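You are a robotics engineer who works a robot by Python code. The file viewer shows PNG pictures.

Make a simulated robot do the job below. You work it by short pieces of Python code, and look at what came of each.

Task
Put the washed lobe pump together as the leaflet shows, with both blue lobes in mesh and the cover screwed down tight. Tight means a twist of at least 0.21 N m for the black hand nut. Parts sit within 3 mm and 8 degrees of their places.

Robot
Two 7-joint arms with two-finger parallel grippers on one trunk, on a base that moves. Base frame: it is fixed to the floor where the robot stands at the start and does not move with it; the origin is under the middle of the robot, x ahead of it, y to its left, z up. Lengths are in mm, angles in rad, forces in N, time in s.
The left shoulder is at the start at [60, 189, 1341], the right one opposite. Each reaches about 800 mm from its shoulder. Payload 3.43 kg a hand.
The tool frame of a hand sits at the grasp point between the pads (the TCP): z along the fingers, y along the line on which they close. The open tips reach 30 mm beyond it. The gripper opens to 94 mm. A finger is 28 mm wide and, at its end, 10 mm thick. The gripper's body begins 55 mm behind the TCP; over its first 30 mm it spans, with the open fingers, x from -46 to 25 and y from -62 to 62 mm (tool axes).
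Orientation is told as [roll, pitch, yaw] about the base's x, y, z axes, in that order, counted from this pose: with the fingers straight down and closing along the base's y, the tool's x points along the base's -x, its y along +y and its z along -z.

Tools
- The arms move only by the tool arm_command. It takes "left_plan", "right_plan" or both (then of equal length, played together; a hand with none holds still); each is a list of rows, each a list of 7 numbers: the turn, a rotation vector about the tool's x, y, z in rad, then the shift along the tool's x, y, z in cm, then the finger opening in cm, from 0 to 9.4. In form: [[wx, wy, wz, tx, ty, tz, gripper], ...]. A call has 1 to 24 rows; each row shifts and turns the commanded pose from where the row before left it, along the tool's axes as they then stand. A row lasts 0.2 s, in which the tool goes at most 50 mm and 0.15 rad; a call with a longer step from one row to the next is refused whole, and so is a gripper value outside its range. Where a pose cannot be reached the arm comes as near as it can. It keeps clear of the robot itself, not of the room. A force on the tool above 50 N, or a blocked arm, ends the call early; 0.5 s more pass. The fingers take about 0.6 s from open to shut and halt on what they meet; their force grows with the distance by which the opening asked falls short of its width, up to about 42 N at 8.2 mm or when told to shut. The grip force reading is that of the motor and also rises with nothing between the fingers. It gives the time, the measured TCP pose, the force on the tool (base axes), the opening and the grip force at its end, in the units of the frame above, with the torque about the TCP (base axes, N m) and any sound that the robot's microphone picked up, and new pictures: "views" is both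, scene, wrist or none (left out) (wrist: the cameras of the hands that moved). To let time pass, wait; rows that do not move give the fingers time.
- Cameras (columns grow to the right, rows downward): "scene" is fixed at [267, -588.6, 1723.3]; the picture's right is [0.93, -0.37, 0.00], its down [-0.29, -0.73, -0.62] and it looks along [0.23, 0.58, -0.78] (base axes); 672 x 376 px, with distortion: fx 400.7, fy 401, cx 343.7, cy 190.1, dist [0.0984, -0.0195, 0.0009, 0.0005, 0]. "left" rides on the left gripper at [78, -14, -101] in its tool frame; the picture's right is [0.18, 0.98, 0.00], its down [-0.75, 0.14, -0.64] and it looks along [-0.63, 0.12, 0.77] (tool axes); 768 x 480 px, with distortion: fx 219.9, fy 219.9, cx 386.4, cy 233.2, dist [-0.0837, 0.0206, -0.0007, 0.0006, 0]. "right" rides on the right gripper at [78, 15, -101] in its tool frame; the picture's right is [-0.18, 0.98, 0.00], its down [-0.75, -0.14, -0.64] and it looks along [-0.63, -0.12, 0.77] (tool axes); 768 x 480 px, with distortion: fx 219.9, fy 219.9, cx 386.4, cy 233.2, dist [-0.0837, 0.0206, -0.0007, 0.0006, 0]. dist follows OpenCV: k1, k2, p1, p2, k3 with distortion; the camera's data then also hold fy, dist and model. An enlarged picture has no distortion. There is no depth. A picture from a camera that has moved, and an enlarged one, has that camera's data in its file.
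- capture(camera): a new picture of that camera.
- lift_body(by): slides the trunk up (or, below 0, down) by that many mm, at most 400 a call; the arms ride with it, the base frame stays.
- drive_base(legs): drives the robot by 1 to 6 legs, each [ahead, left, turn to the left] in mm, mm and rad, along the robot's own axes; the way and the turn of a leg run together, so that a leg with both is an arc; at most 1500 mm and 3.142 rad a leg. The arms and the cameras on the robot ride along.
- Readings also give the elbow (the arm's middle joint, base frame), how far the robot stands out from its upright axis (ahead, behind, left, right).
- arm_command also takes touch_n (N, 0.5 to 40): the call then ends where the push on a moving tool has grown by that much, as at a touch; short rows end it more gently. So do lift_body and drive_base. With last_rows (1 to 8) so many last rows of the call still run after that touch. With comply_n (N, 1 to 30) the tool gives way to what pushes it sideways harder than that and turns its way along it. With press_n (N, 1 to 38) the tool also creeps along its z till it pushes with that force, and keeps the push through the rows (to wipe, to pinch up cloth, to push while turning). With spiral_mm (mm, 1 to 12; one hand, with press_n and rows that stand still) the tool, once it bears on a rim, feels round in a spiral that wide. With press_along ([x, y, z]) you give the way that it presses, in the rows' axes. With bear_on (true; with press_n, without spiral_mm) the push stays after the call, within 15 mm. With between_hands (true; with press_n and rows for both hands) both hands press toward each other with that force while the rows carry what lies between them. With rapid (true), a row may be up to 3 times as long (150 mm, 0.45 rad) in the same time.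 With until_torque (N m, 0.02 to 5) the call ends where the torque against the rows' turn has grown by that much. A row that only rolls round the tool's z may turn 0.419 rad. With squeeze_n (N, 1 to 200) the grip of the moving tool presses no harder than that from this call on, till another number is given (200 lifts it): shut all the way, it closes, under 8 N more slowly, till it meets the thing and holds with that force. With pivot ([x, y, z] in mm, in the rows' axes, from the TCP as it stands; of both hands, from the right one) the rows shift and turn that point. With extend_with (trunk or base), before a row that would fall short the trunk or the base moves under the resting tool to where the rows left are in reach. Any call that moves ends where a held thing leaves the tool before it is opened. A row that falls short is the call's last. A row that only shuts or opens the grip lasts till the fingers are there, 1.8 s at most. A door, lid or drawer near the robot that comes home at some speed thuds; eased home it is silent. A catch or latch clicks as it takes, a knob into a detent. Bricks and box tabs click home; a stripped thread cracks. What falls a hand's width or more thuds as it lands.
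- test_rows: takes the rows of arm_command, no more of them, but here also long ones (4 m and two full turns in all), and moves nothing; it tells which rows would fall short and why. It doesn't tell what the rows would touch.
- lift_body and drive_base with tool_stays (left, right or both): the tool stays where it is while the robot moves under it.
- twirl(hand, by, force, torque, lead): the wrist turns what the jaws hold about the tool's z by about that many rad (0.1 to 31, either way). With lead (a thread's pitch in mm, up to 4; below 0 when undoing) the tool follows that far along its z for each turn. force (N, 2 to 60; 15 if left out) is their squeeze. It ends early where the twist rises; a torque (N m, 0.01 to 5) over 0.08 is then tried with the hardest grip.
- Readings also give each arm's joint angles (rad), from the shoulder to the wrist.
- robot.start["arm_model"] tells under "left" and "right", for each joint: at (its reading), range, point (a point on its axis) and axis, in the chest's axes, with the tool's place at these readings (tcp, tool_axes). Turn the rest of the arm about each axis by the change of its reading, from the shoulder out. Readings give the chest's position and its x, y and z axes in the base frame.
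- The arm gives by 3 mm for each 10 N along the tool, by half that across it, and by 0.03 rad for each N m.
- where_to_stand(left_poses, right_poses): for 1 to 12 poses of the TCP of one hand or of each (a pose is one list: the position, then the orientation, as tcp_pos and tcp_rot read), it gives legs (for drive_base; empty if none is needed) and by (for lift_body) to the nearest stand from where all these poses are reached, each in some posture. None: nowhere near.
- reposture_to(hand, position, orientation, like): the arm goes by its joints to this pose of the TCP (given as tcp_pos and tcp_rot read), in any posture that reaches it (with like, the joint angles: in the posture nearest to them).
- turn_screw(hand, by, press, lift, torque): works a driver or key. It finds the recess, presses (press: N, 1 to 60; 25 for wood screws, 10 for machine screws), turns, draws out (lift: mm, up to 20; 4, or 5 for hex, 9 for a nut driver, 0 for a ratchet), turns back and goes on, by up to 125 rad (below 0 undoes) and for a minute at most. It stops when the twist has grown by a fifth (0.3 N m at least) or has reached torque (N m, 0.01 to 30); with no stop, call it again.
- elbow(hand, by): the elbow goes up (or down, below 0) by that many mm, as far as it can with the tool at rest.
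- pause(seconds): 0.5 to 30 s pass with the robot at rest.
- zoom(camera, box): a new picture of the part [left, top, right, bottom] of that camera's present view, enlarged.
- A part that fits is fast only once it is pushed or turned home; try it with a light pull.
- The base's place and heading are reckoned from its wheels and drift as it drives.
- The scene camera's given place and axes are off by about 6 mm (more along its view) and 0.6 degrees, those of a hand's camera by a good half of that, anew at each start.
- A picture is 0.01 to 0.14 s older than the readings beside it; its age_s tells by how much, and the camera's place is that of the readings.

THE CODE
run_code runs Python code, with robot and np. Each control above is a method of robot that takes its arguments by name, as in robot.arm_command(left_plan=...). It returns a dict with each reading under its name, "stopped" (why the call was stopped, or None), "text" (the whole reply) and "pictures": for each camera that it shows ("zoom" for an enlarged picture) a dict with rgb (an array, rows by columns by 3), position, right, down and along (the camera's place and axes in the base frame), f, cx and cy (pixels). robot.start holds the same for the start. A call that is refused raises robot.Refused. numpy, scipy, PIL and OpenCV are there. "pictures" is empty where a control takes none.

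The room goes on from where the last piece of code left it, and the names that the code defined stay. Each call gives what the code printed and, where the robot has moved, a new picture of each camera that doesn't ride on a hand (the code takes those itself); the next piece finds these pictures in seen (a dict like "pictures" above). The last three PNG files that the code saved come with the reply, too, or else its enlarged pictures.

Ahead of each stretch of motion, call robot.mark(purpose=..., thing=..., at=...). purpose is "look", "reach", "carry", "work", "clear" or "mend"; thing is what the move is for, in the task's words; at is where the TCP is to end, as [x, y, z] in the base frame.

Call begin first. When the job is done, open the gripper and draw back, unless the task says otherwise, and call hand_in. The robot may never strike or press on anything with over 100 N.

Request:
begin()

```text
The code runs in /workdir/runs/start0.
time_s: 0.0
left_tcp_pos: [400.7, 247.4, 1196.2]
left_tcp_rot: [-0.001, -0.002, -0.001]
left_wrist_force: [-0.8, -0.2, -0.8]
left_ft_torque: [0.01, -0.03, 0.0]
left_opening: 94.0
left_grasp_force: 0.1
left_joint angles: [0.168, 0.295, 0.291, 1.957, 0.0, 0.599, -0.168]
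left_elbow: [222.5, 216.0, 1607.4]
right_tcp_pos: [345.3, -55.6, 1255.0]
right_tcp_rot: [0.001, 0.002, 0.0]
right_wrist_force: [0.0, 0.6, -0.4]
right_ft_torque: [0.0, -0.03, 0.0]
right_opening: 93.8
right_grasp_force: 0.1
right_joint angles: [-0.433, 0.154, 0.155, 2.096, 0.0, 0.737, 0.433]
right_elbow: [154.3, -146.5, 1638.4]
trunk travel left (down, up): [-913.0, 77.0]
robot x, y, heading: [1.1, -2.6, 0.004]
stands out: [449.0, 230.0, 309.0, 275.0]
chest position: [0.9, 0.3, 1340.6]
chest axes: [[1.0, 0.0, -0.0013], [0.0, 1.0, -0.0005], [0.0013, 0.0005, 1.0]]
at 0 s; pictures: scene
```

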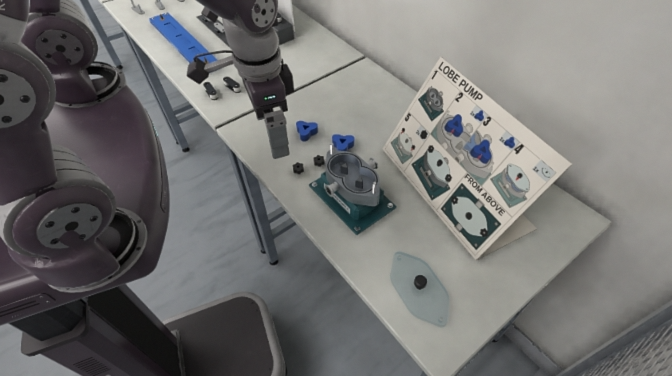

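```python
from PIL import Image
import cv2
def save(p,name): Image.fromarray(p['rgb']).save(name)
z=robot.zoom(camera='scene',box=[380,50,580,265]); zl=z['pictures']['zoom']; save(zl,'leaf.png'); print(zl['rgb'].shape, {k:v for k,v in zl.items() if k!='rgb'})
z=robot.zoom(camera='scene',box=[280,110,410,240]); zp=z['pictures']['zoom']; save(zp,'parts.png')
z=robot.zoom(camera='scene',box=[370,235,470,335]); zc=z['pictures']['zoom']; save(zc,'cover.png')
print(robot.start.keys()); print(robot.start['arm_model'])
```

```text
(378, 672, 3) {'position': array([ 267. , -588.6, 1723.3]), 'right': array([ 0.9282, -0.372 ,  0.    ]), 'down': array([-0.2909, -0.7259, -0.6233]), 'along': array([ 0.2319,  0.5786, -0.782 ]), 'f': 710.6, 'cx': 100.9, 'cy': 245.4, 'age_s': 0.024}
dict_keys(['stopped', 'text', 'time_s', 'left_tcp_pos', 'left_tcp_rot', 'left_wrist_force', 'left_ft_torque', 'left_opening', 'left_grasp_force', 'left_joint angles', 'left_elbow', 'right_tcp_pos', 'right_tcp_rot', 'right_wrist_force', 'right_ft_torque', 'right_opening', 'right_grasp_force', 'right_joint angles', 'right_elbow', 'trunk travel left (down, up)', 'robot x, y, heading', 'stands out', 'chest position', 'chest axes', 'pictures', 'arm_model'])
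{'left': {'at': [0.16738, 0.29496, 0.29077, 1.95686, 0.00052, 0.59812, -0.16808], 'range': [[-2.25147, 2.25147], [-0.31416, 2.70526], [-0.45379, 1.65806], [0.03491, 2.56563], [-2.86234, 2.86234], [-2.00713, 0.95993], [-3.00197, 3.00197]], 'point': [[58.4, 188.2, -99.4], [58.2, 188.1, 0.6], [103.5, 195.8, 152.5], [218.4, 215.1, 265.8], [294.9, 228.1, 214.0], [397.3, 245.4, 62.2], [397.5, 245.5, -7.8]], 'axis': [[-0.0013, -0.0005, 1.0], [-0.1666, 0.986, 0.0003], [-0.1666, 0.986, 0.0003], [-0.1666, 0.986, 0.0003], [-0.557, -0.0944, 0.8251], [-0.1671, 0.9859, -0.0001], [-0.0023, -0.0003, 1.0]], 'slides': [False, False, False, False, False, False, False], 'tcp': [397.8, 245.5, -142.8], 'tool_axes': [[-1.0, 0.0002, -0.0023], [0.0002, 1.0, 0.0003], [0.0023, 0.0003, -1.0]]}, 'right': {'at': [-0.43319, 0.15394, 0.15551, 2.09562, -0.00017, 0.7367, 0.43337], 'range': [[-2.25147, 2.25147], [-0.31416, 2.70526], [-0.45379, 1.65806], [0.03491, 2.56563], [-2.86234, 2.86234], [-2.00713, 0.95993], [-3.00197, 3.00197]], 'point': [[58.4, -189.5, -99.6], [58.2, -189.5, 0.4], [80.1, -179.4, 157.3], [153.8, -145.3, 298.1], [229.9, -110.1, 257.4], [342.3, -58.1, 121.3], [342.4, -58.1, 51.3]], 'axis': [[0.0013, 0.0005, -1.0], [-0.4198, 0.9076, -0.0001], [-0.4198, 0.9076, -0.0001], [-0.4198, 0.9076, -0.0001], [0.6107, 0.2824, -0.7398], [-0.4199, 0.9076, -0.0002], [0.0013, 0.0004, -1.0]], 'slides': [False, False, False, False, False, False, False], 'tcp': [342.5, -58.0, -83.7], 'tool_axes': [[-1.0, 0.0001, -0.0013], [0.0001, 1.0, 0.0004], [0.0013, 0.0004, -1.0]]}}
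at 0 s; pictures: leaf.png, parts.png, cover.png
```

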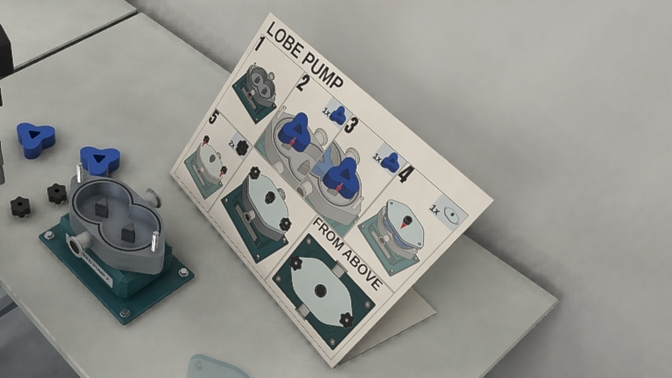

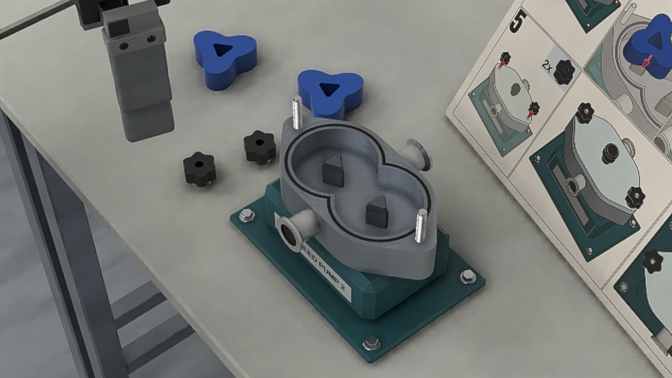

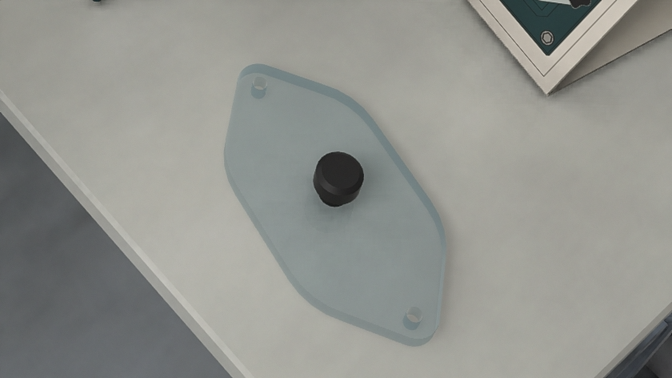

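```python
def zoom(cam,box,name=None,up=1):
    p=robot.zoom(camera=cam,box=[int(round(b)) for b in box])['pictures']['zoom']
    if name:
        im=p['rgb']
        if up!=1: im=cv2.resize(im,None,fx=up,fy=up,interpolation=cv2.INTER_CUBIC)
        Image.fromarray(im).save(name)
    return p
a=zoom('scene',[410,80,530,147],'a.png',2)
b=zoom('scene',[430,120,560,193],'b.png',2)
c=zoom('scene',[380,110,510,183],'c.png',2)
```

```text
at 0 s; pictures: a.png, b.png, c.png
```

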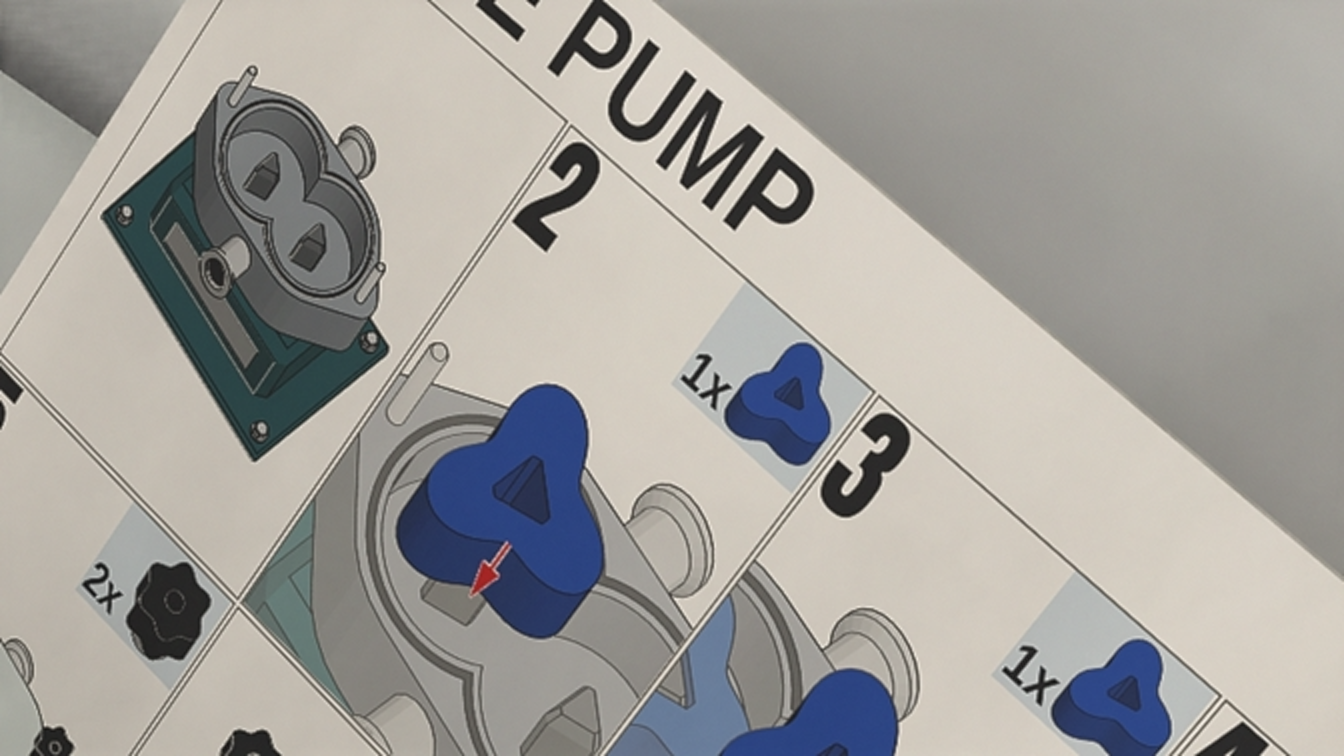

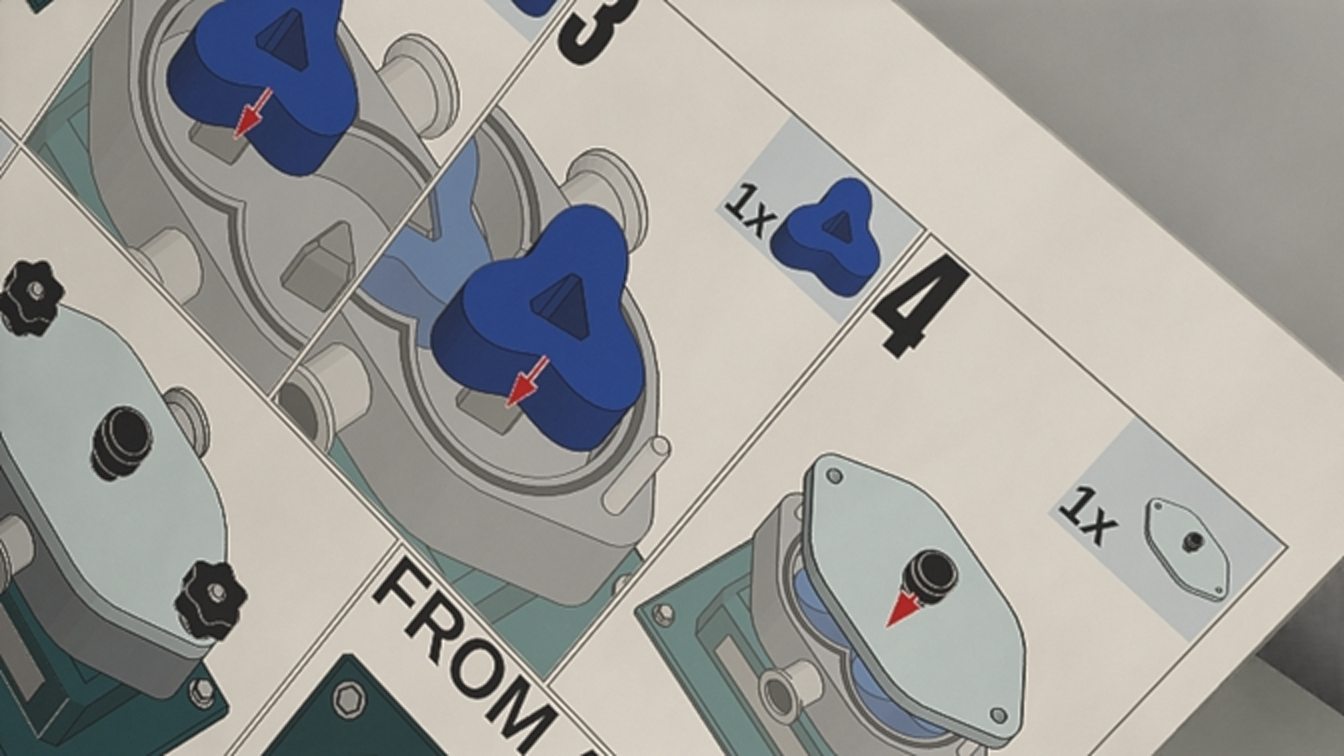

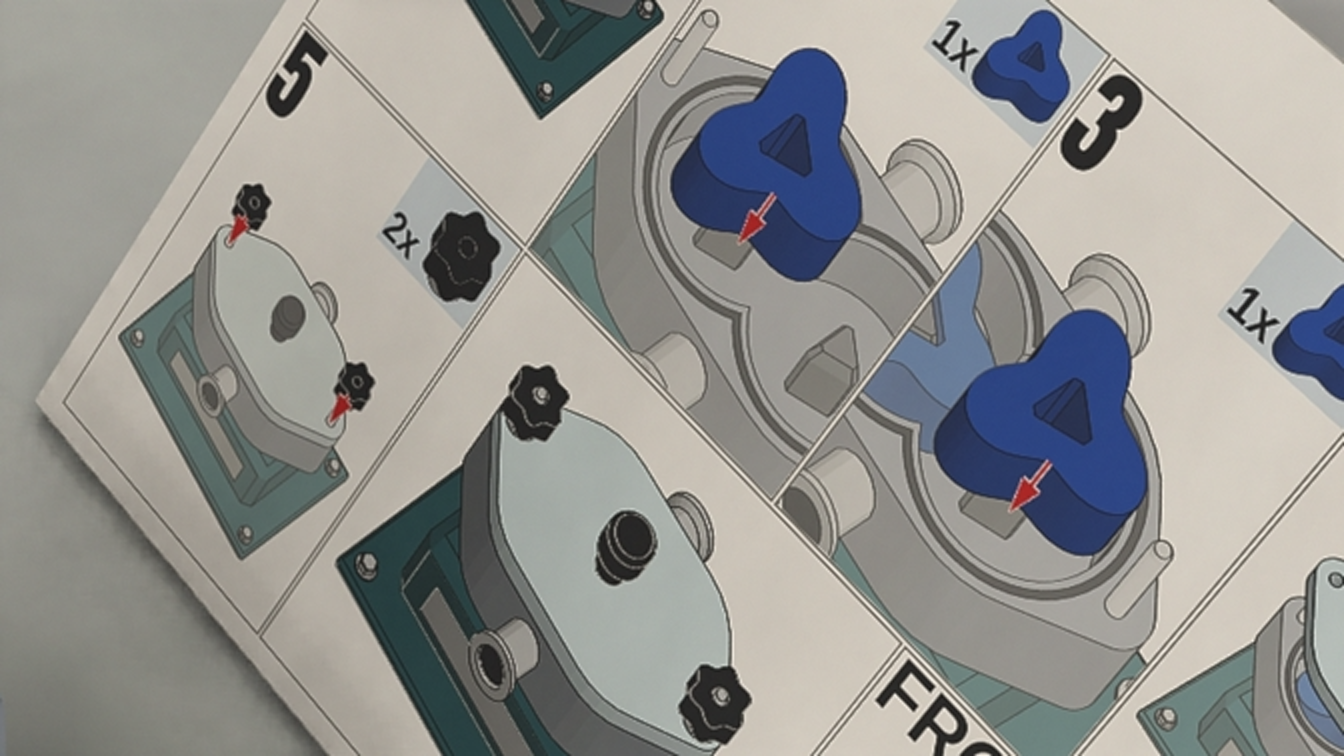

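```python
L0=robot.capture(camera='left')['pictures']['left']; R0=robot.capture(camera='right')['pictures']['right']
save(L0,'l.png'); save(R0,'r.png')
for p in (L0,R0): print({k:v for k,v in p.items() if k!='rgb'})
c=zoom('scene',[400,170,560,260],'c.png',2)
```

```text
{'position': array([ 323.8,  231.4, 1297.8]), 'right': array([-1.846e-01,  9.828e-01, -8.000e-04]), 'down': array([0.7533, 0.1421, 0.6422]), 'along': array([ 0.6313,  0.1179, -0.7665]), 'f': 219.9, 'cx': 386.4, 'cy': 233.2, 'fy': 219.9, 'dist': array([-0.0837,  0.0206, -0.0007,  0.0006,  0.    ]), 'model': 'radial', 'age_s': 0.026}
{'position': array([ 269.3,  -41.5, 1356.7]), 'right': array([ 1.836e-01,  9.830e-01, -9.000e-04]), 'down': array([ 0.7545, -0.1403,  0.6412]), 'along': array([ 0.6301, -0.1184, -0.7674]), 'f': 219.9, 'cx': 386.4, 'cy': 233.2, 'fy': 219.9, 'dist': array([-0.0837,  0.0206, -0.0007,  0.0006,  0.    ]), 'model': 'radial', 'age_s': 0.04}
at 0 s; pictures: l.png, r.png, c.png
```

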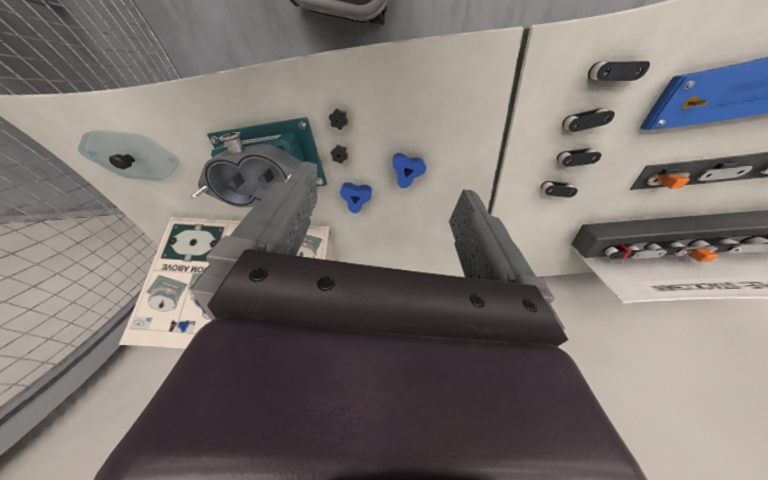

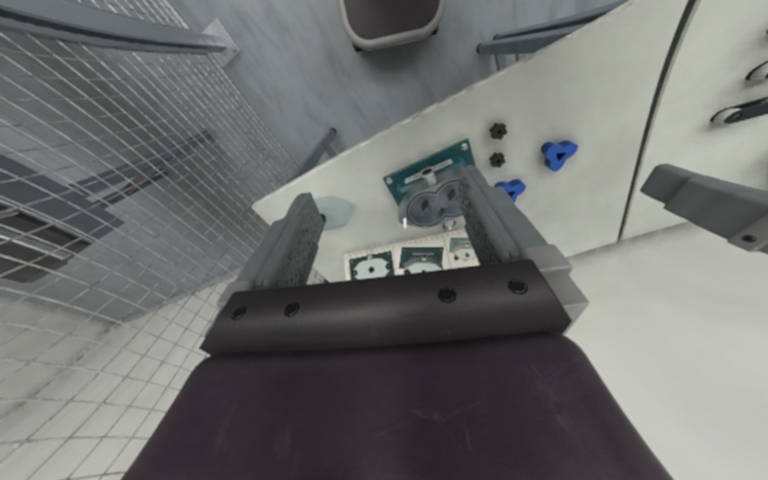

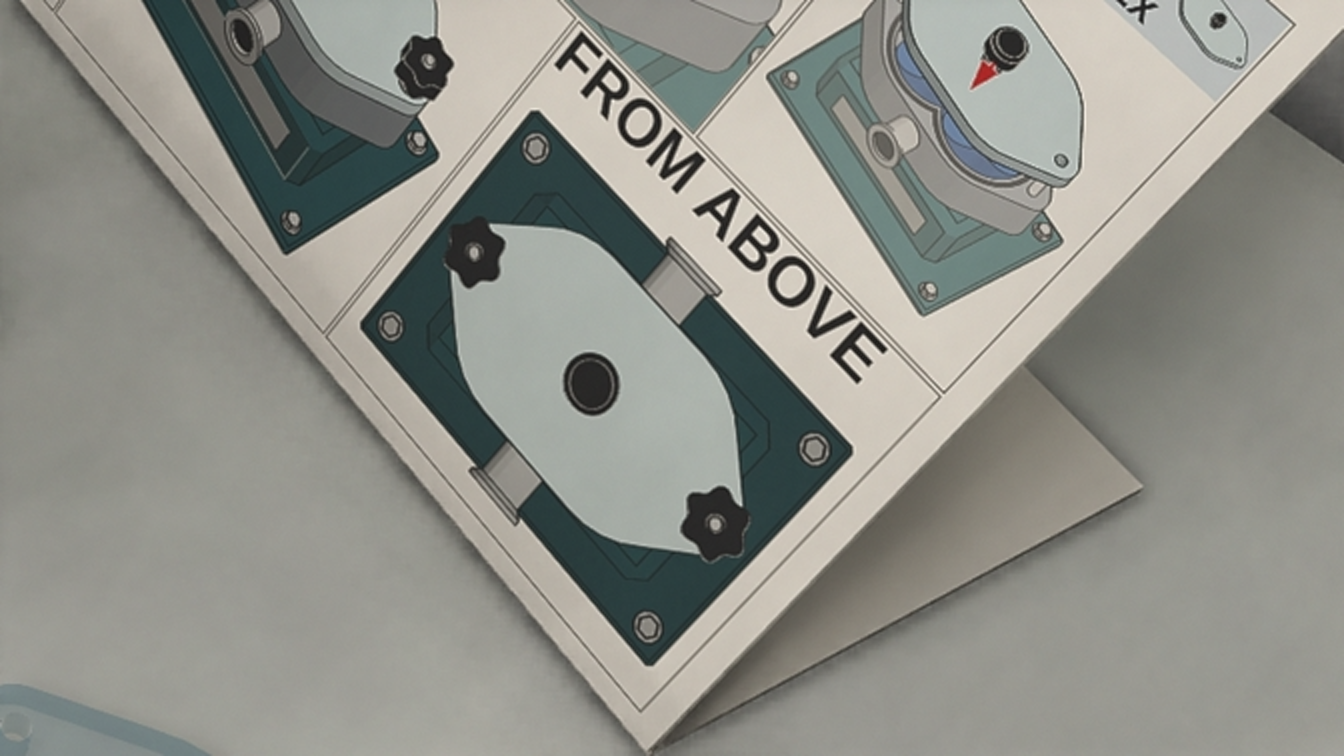

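```python
Sp=zoom('scene',[296,148,408,211],'a.png',2)
Lp=zoom('left',[185,115,335,209],'b.png',2)
Rp=zoom('right',[375,135,535,235],'c.png',2)
for p in (Sp,Lp,Rp): print(p['rgb'].shape,{k:v for k,v in p.items() if k!='rgb'})
```

```text
(378, 672, 3) {'position': array([ 267. , -588.6, 1723.3]), 'right': array([ 0.9282, -0.372 ,  0.    ]), 'down': array([-0.2909, -0.7259, -0.6233]), 'along': array([ 0.2319,  0.5786, -0.782 ]), 'f': 2405.0, 'cx': 286.6, 'cy': 252.3, 'age_s': 0.024}
(480, 768, 3) {'position': array([ 323.8,  231.4, 1297.8]), 'right': array([-1.846e-01,  9.828e-01, -8.000e-04]), 'down': array([0.7533, 0.1421, 0.6422]), 'along': array([ 0.6313,  0.1179, -0.7665]), 'f': 1015.4, 'cx': 1006.5, 'cy': 590.8, 'age_s': 0.026}
(480, 768, 3) {'position': array([ 269.3,  -41.5, 1356.7]), 'right': array([ 1.836e-01,  9.830e-01, -9.000e-04]), 'down': array([ 0.7545, -0.1403,  0.6412]), 'along': array([ 0.6301, -0.1184, -0.7674]), 'f': 1004.7, 'cx': 53.9, 'cy': 470.9, 'age_s': 0.04}
at 0 s; pictures: a.png, b.png, c.png
```

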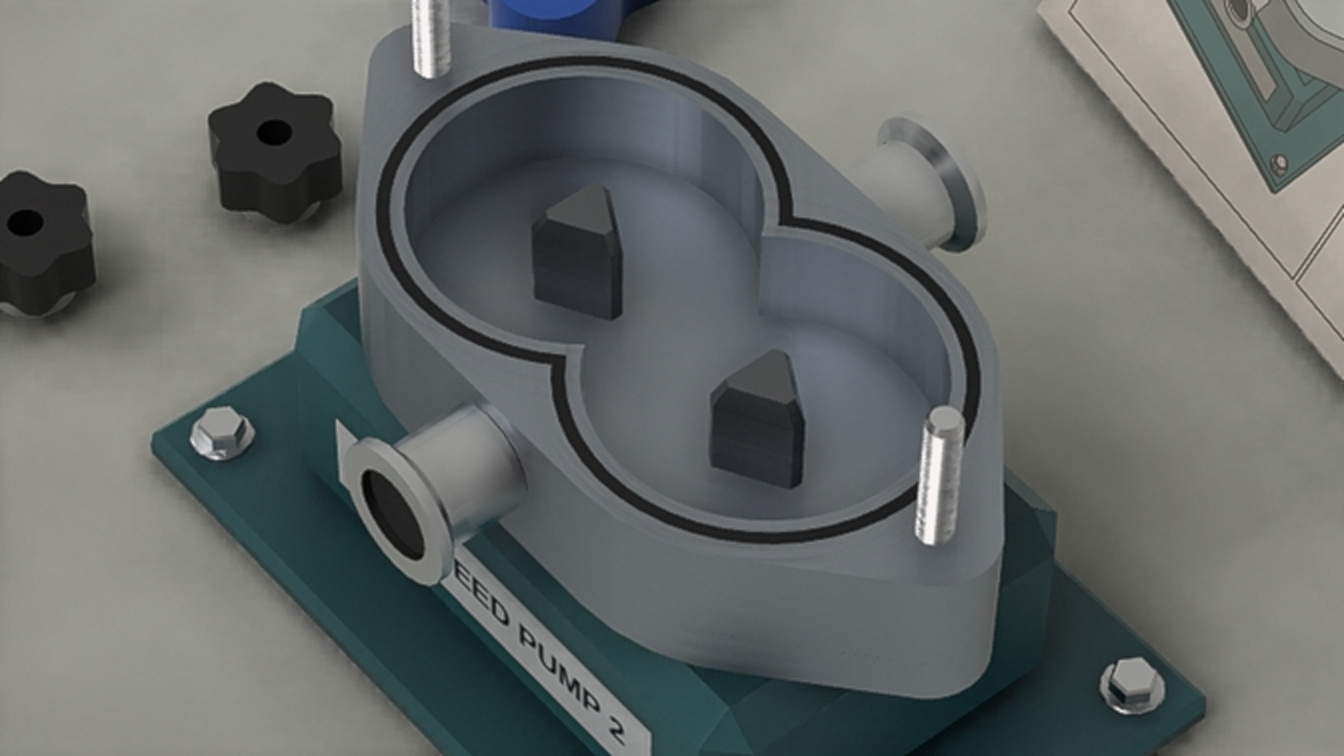

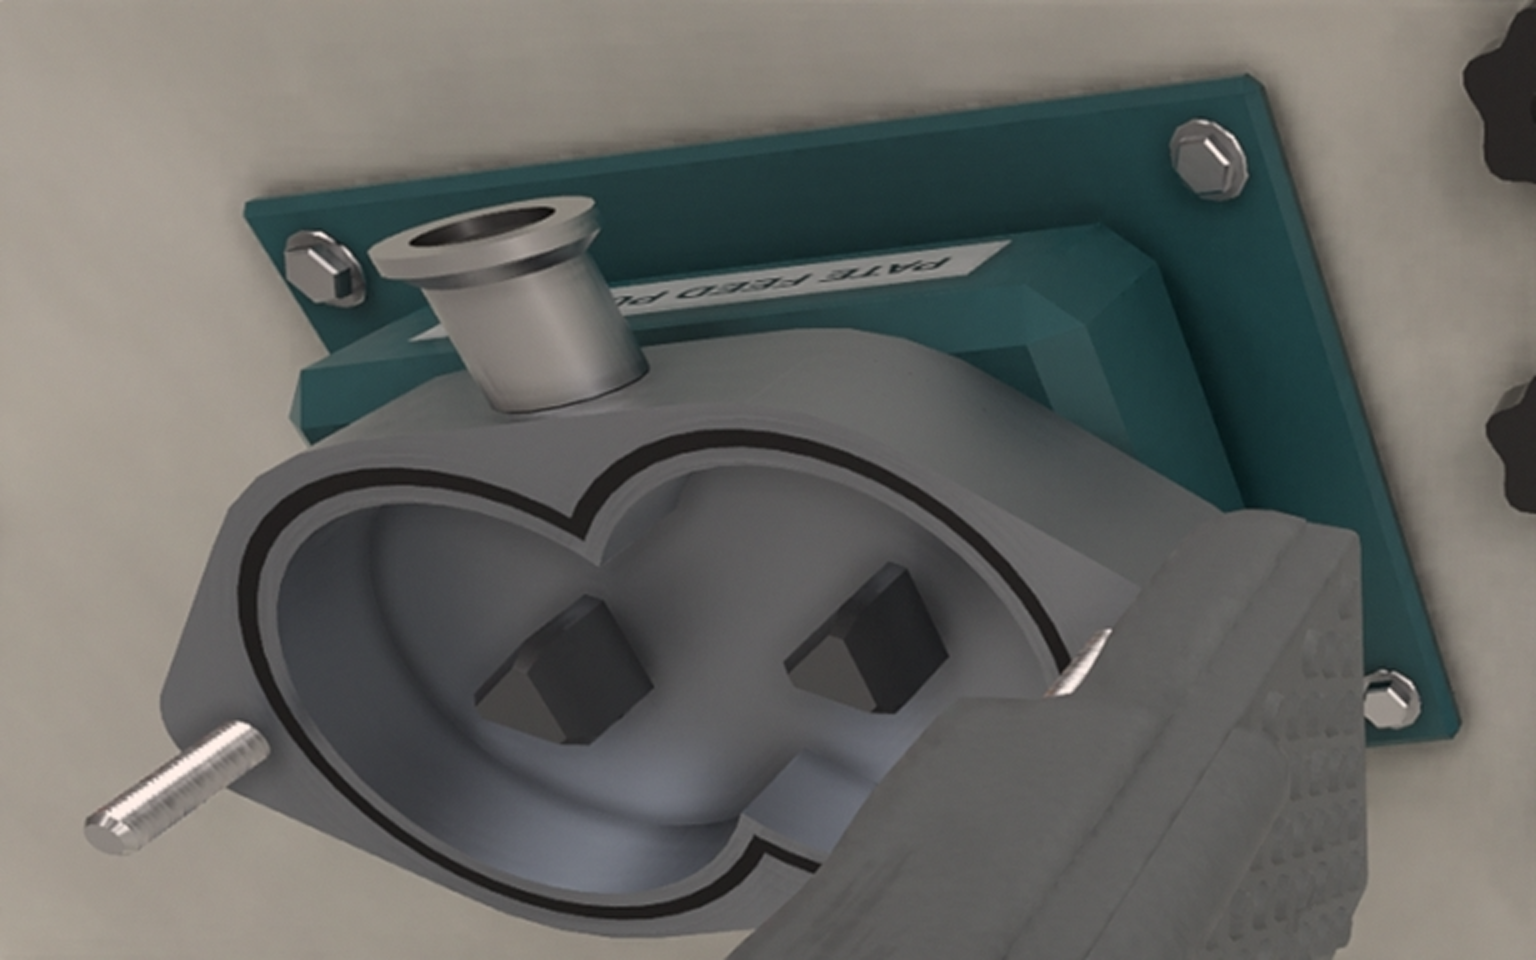

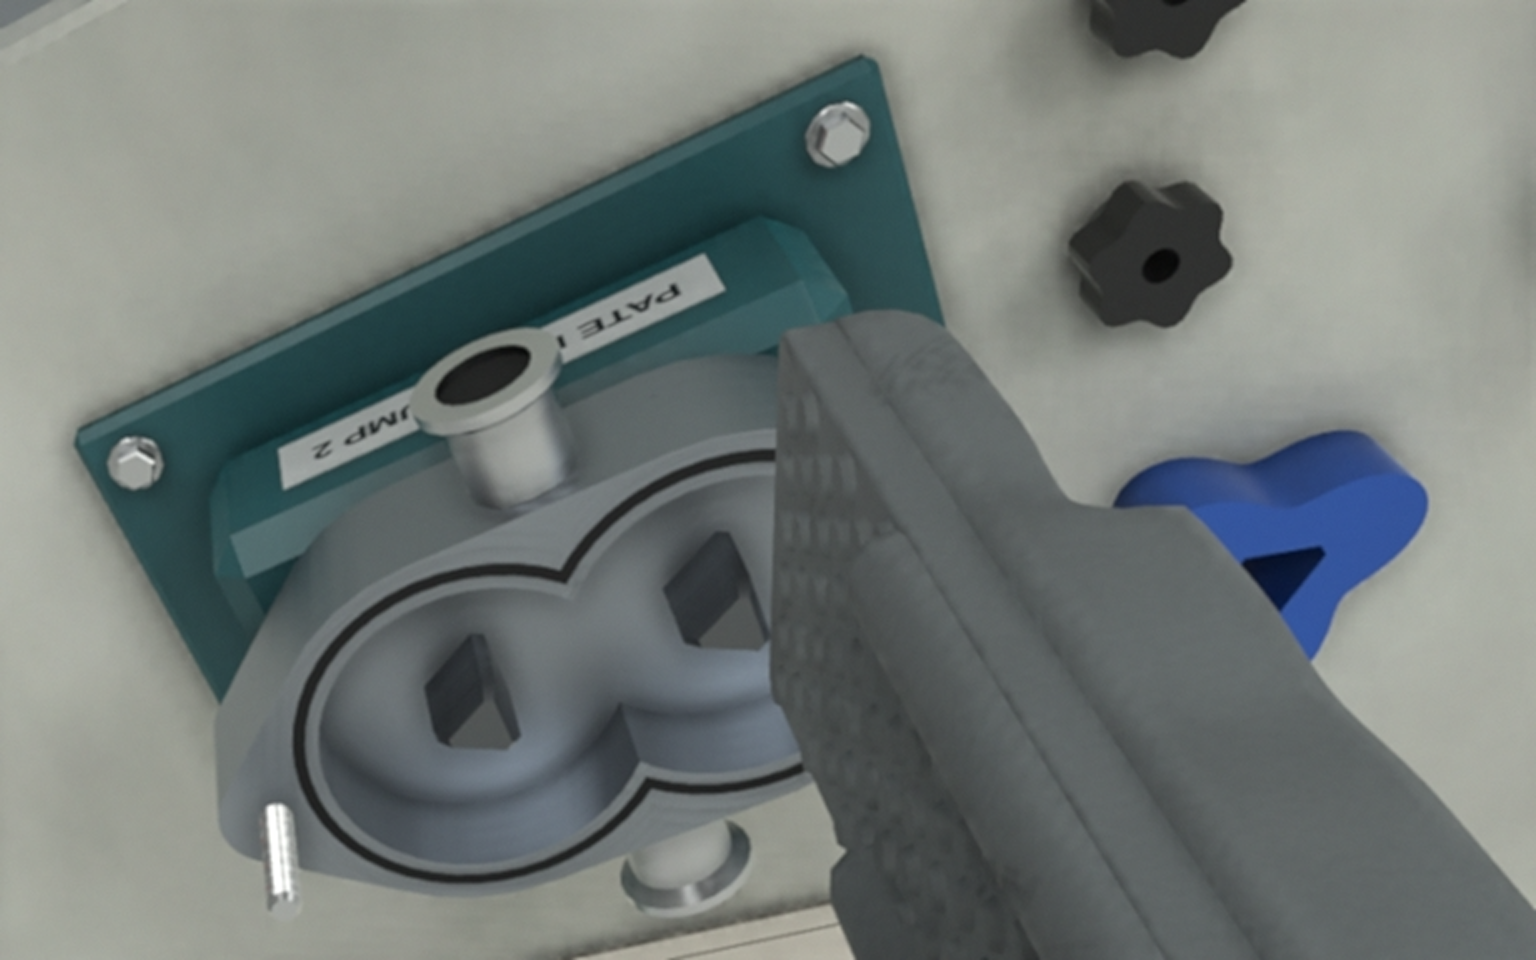

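```python
Sl=zoom('scene',[270,116,382,179],'a.png',2)
Ll=zoom('left',[290,103,470,216],'b.png',2)
Rl=zoom('right',[460,118,604,208],'c.png',2)
def ray(p,u,v,up=1):
    # pixel coordinates as seen in the picture upscaled by up
    u=(u+0.5)/up-0.5; v=(v+0.5)/up-0.5
    if 'dist' in p and p['dist'] is not None:
        K=np.array([[p['f'],0,p['cx']],[0,p.get('fy',p['f']),p['cy']],[0,0,1]])
        x,y=cv2.undistortPointsIter(np.array([[[u,v]]],float),K,np.array(p['dist']),None,None,(3,100,1e-10))[0,0]
    else: x=(u-p['cx'])/p['f']; y=(v-p['cy'])/p['f']
    d=x*np.array(p['right'])+y*np.array(p['down'])+np.array(p['along'])
    return np.array(p['position'],float),d/np.linalg.norm(d)
def tri(*rs):
    A=np.zeros((3,3));b=np.zeros(3)
    for o,d in rs:
        M=np.eye(3)-np.outer(d,d);A+=M;b+=M@o
    X=np.linalg.solve(A,b)
    return X,[float(np.linalg.norm(np.cross(X-o,d))) for o,d in rs]
def onz(r,z):
    o,d=r; return o+d*(z-o[2])/d[2]
np.set_printoptions(precision=2,suppress=True,linewidth=160)
F={'boltA':[(Sp,222,422),(Lp,1203,165),(Rp,840,138)],
'studtop':[(Sp,945,418),(Lp,108,835),(Rp,284,906)],
'cuspnear':[(Sp,584,345),(Lp,598,566),(Rp,571,598)],
'cuspfar':[(Sp,762,236),(Lp,744,815),(Rp,640,763)],
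'sealnear':[(Sp,558,360),(Lp,579,527),(Rp,566,577)],
'sealfar':[(Sp,786,220),(Lp,760,845),(Rp,648,783)],
'shaftR':[(Sp,765,378),(Lp,521,712),(Rp,483,730)],
'shaftL':[(Sp,585,212),(Lp,830,680),(Rp,733,630)],
'boltB':[(Lp,312,272),(Rp,135,467)]}
for k,v in F.items():
    rs=[ray(p,u,w,2) for p,u,w in v]
    print(k,*tri(*rs)[0].round(1),np.round(tri(*rs)[1],1),'| hands',tri(*rs[-2:])[0],np.round(tri(*rs[-2:])[1],1))
```

```text
boltA 454.1 96.5 871.2 [1.5 1.9 2.9] | hands [452.55  97.18 876.52] [1.8 1.8]
studtop 559.5 -55.8 995.2 [0.9 1.7 2.6] | hands [559.14 -55.21 996.35] [2.1 2.1]
cuspnear 512.3 16.8 959.8 [1.4 1.4 2.6] | hands [511.21  17.78 962.56] [1.7 1.7]
cuspfar 559.4 31.1 960.0 [2.  1.5 3.4] | hands [558.58  32.06 962.58] [2.3 2.3]
sealnear 505.9 15.4 959.8 [1.8 1.8 3.4] | hands [504.51  16.77 963.51] [2.2 2.2]
sealfar 565.5 33.0 960.4 [1.8 1.6 3.2] | hands [564.7   33.79 962.75] [2.3 2.3]
shaftR 544.6 -4.8 959.0 [1.8 1.1 2.8] | hands [543.82  -3.77 961.43] [1.7 1.7]
shaftL 527.1 52.3 959.4 [2.1 1.1 3.1] | hands [526.02  53.3  962.82] [1.8 1.8]
boltB 506.3 -79.2 873.3 [1.7 1.7] | hands [506.27 -79.24 873.28] [1.7 1.7]
at 0 s; pictures: a.png, b.png, c.png
```

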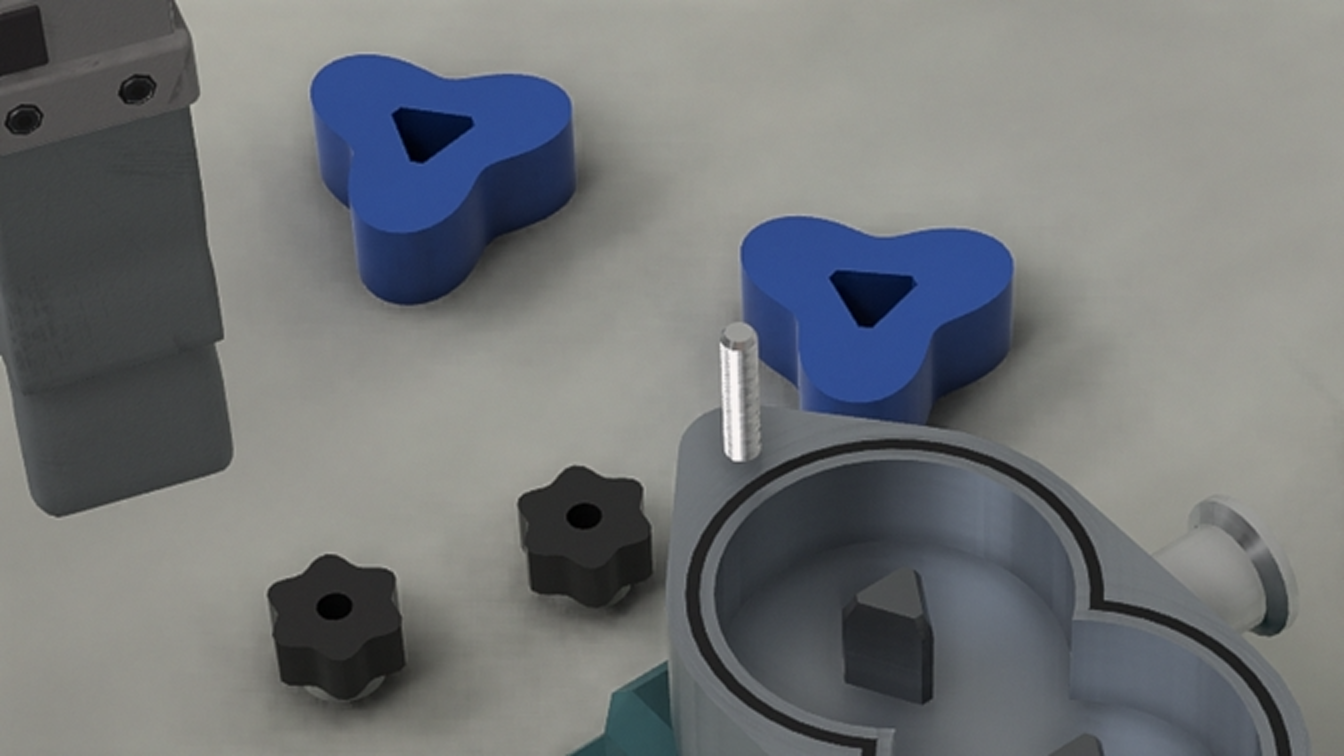

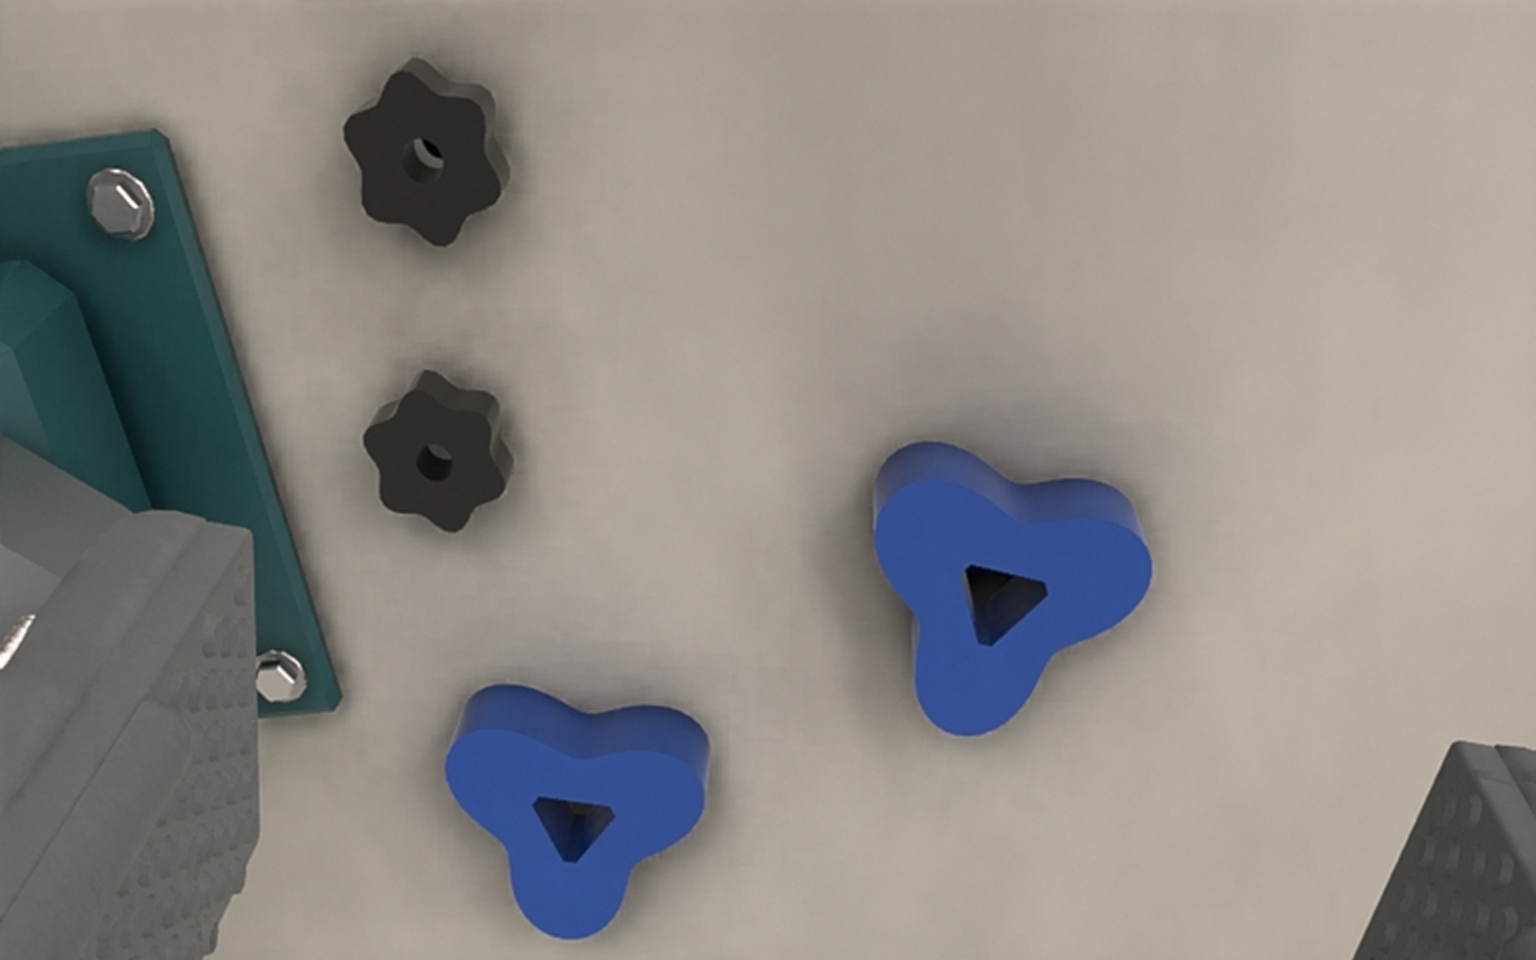

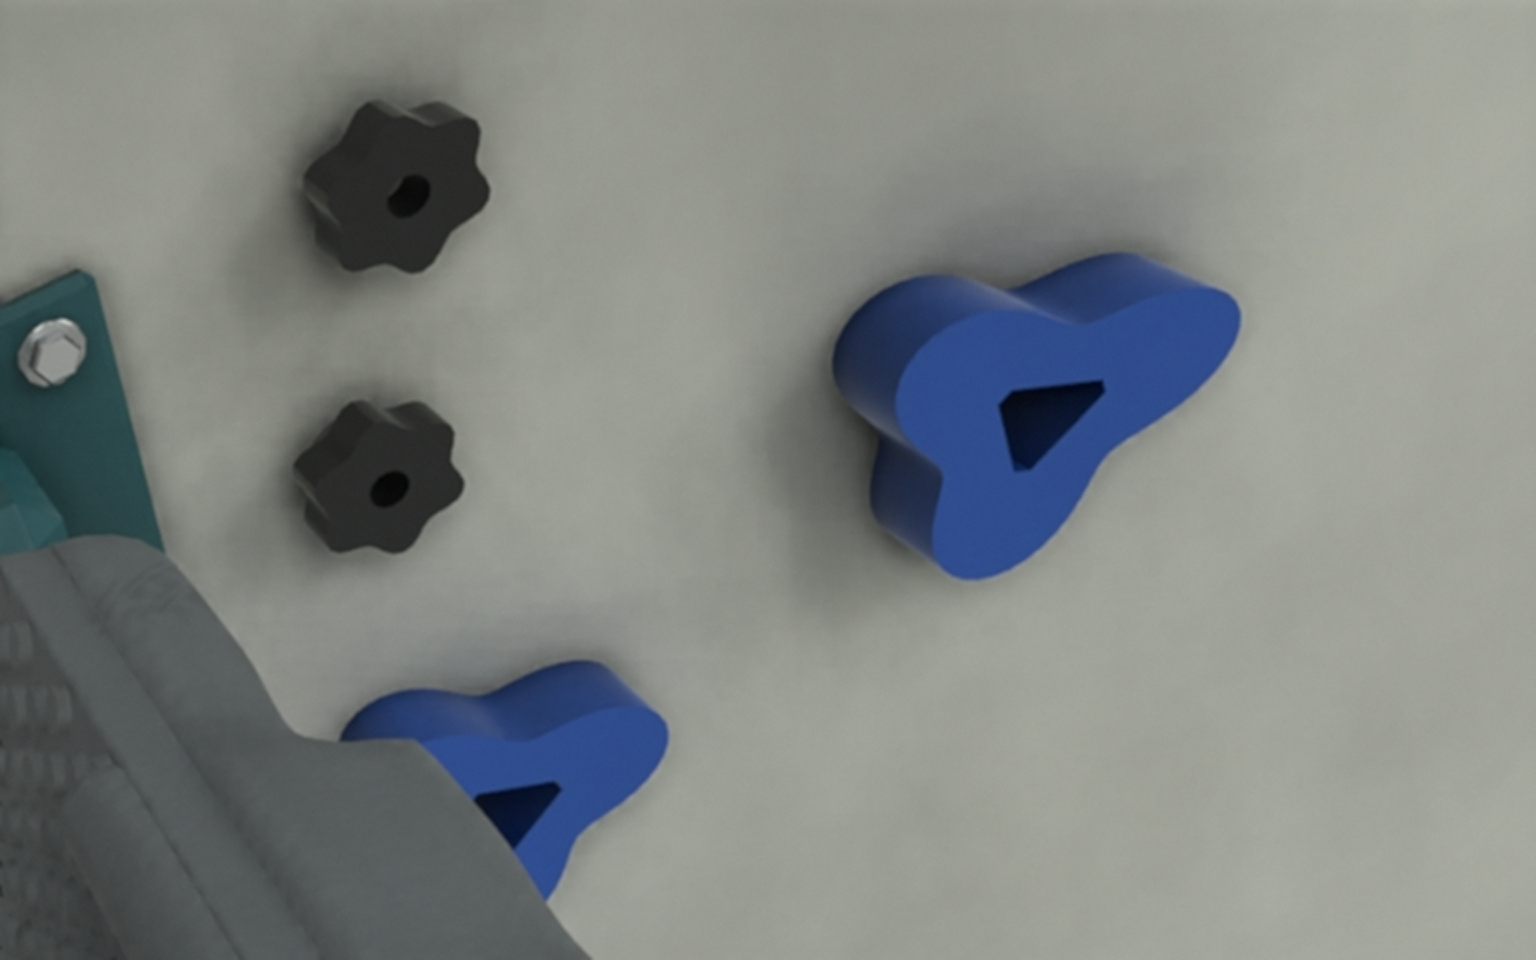

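```python
Sc=zoom('scene',[345,245,495,330],'a.png',2)
Lc=zoom('left',[70,120,198,200],'b.png',2)
Rc=zoom('right',[270,175,398,255],'c.png',2)
F.update({'nut1':[(Sl,335,606),(Ll,423,160),(Rl,409,196)],
'nut2':[(Sl,584,516),(Ll,434,463),(Rl,389,489)],
'l1a':[(Sl,417,161),(Ll,968,568),(Rl,1005,398)],
'l1b':[(Sl,396,111),(Ll,1045,589),(Rl,1104,386)],
'l1c':[(Sl,471,121),(Ll,985,644),(Rl,1022,470)],
'l2a':[(Sl,866,326),(Ll,536,802)],
'l2b':[(Sl,833,274),(Ll,612,812),(Rl,558,786)],
'l2c':[(Sl,914,280),(Ll,571,861)],
'boltC':[(Lp,1385,706),],
})
del F['boltC']
for k,v in F.items():
    rs=[ray(p,u,w,2) for p,u,w in v]
    print(k,*tri(*rs)[0].round(1),np.round(tri(*rs)[1],1))
```

```text
boltA 454.1 96.5 871.2 [1.5 1.9 2.9]
studtop 559.5 -55.8 995.2 [0.9 1.7 2.6]
cuspnear 512.3 16.8 959.8 [1.4 1.4 2.6]
cuspfar 559.4 31.1 960.0 [2.  1.5 3.4]
sealnear 505.9 15.4 959.8 [1.8 1.8 3.4]
sealfar 565.5 33.0 960.4 [1.8 1.6 3.2]
shaftR 544.6 -4.8 959.0 [1.8 1.1 2.8]
shaftL 527.1 52.3 959.4 [2.1 1.1 3.1]
boltB 506.3 -79.2 873.3 [1.7 1.7]
nut1 429.6 164.6 880.7 [2.3 2.1 4. ]
nut2 494.0 169.7 881.0 [2.4 1.9 4. ]
l1a 495.0 298.6 884.5 [2.9 2.4 4.8]
l1b 496.1 318.3 885.1 [3.3 1.9 4.9]
l1c 512.8 307.2 885.2 [3.2 1.9 4.8]
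l2a 578.4 200.2 881.8 [0.1 0.1]
l2b 578.4 220.9 884.6 [2.8 1.9 4.5]
l2c 595.6 211.2 881.4 [0. 0.]
at 0 s; pictures: a.png, b.png, c.png
```

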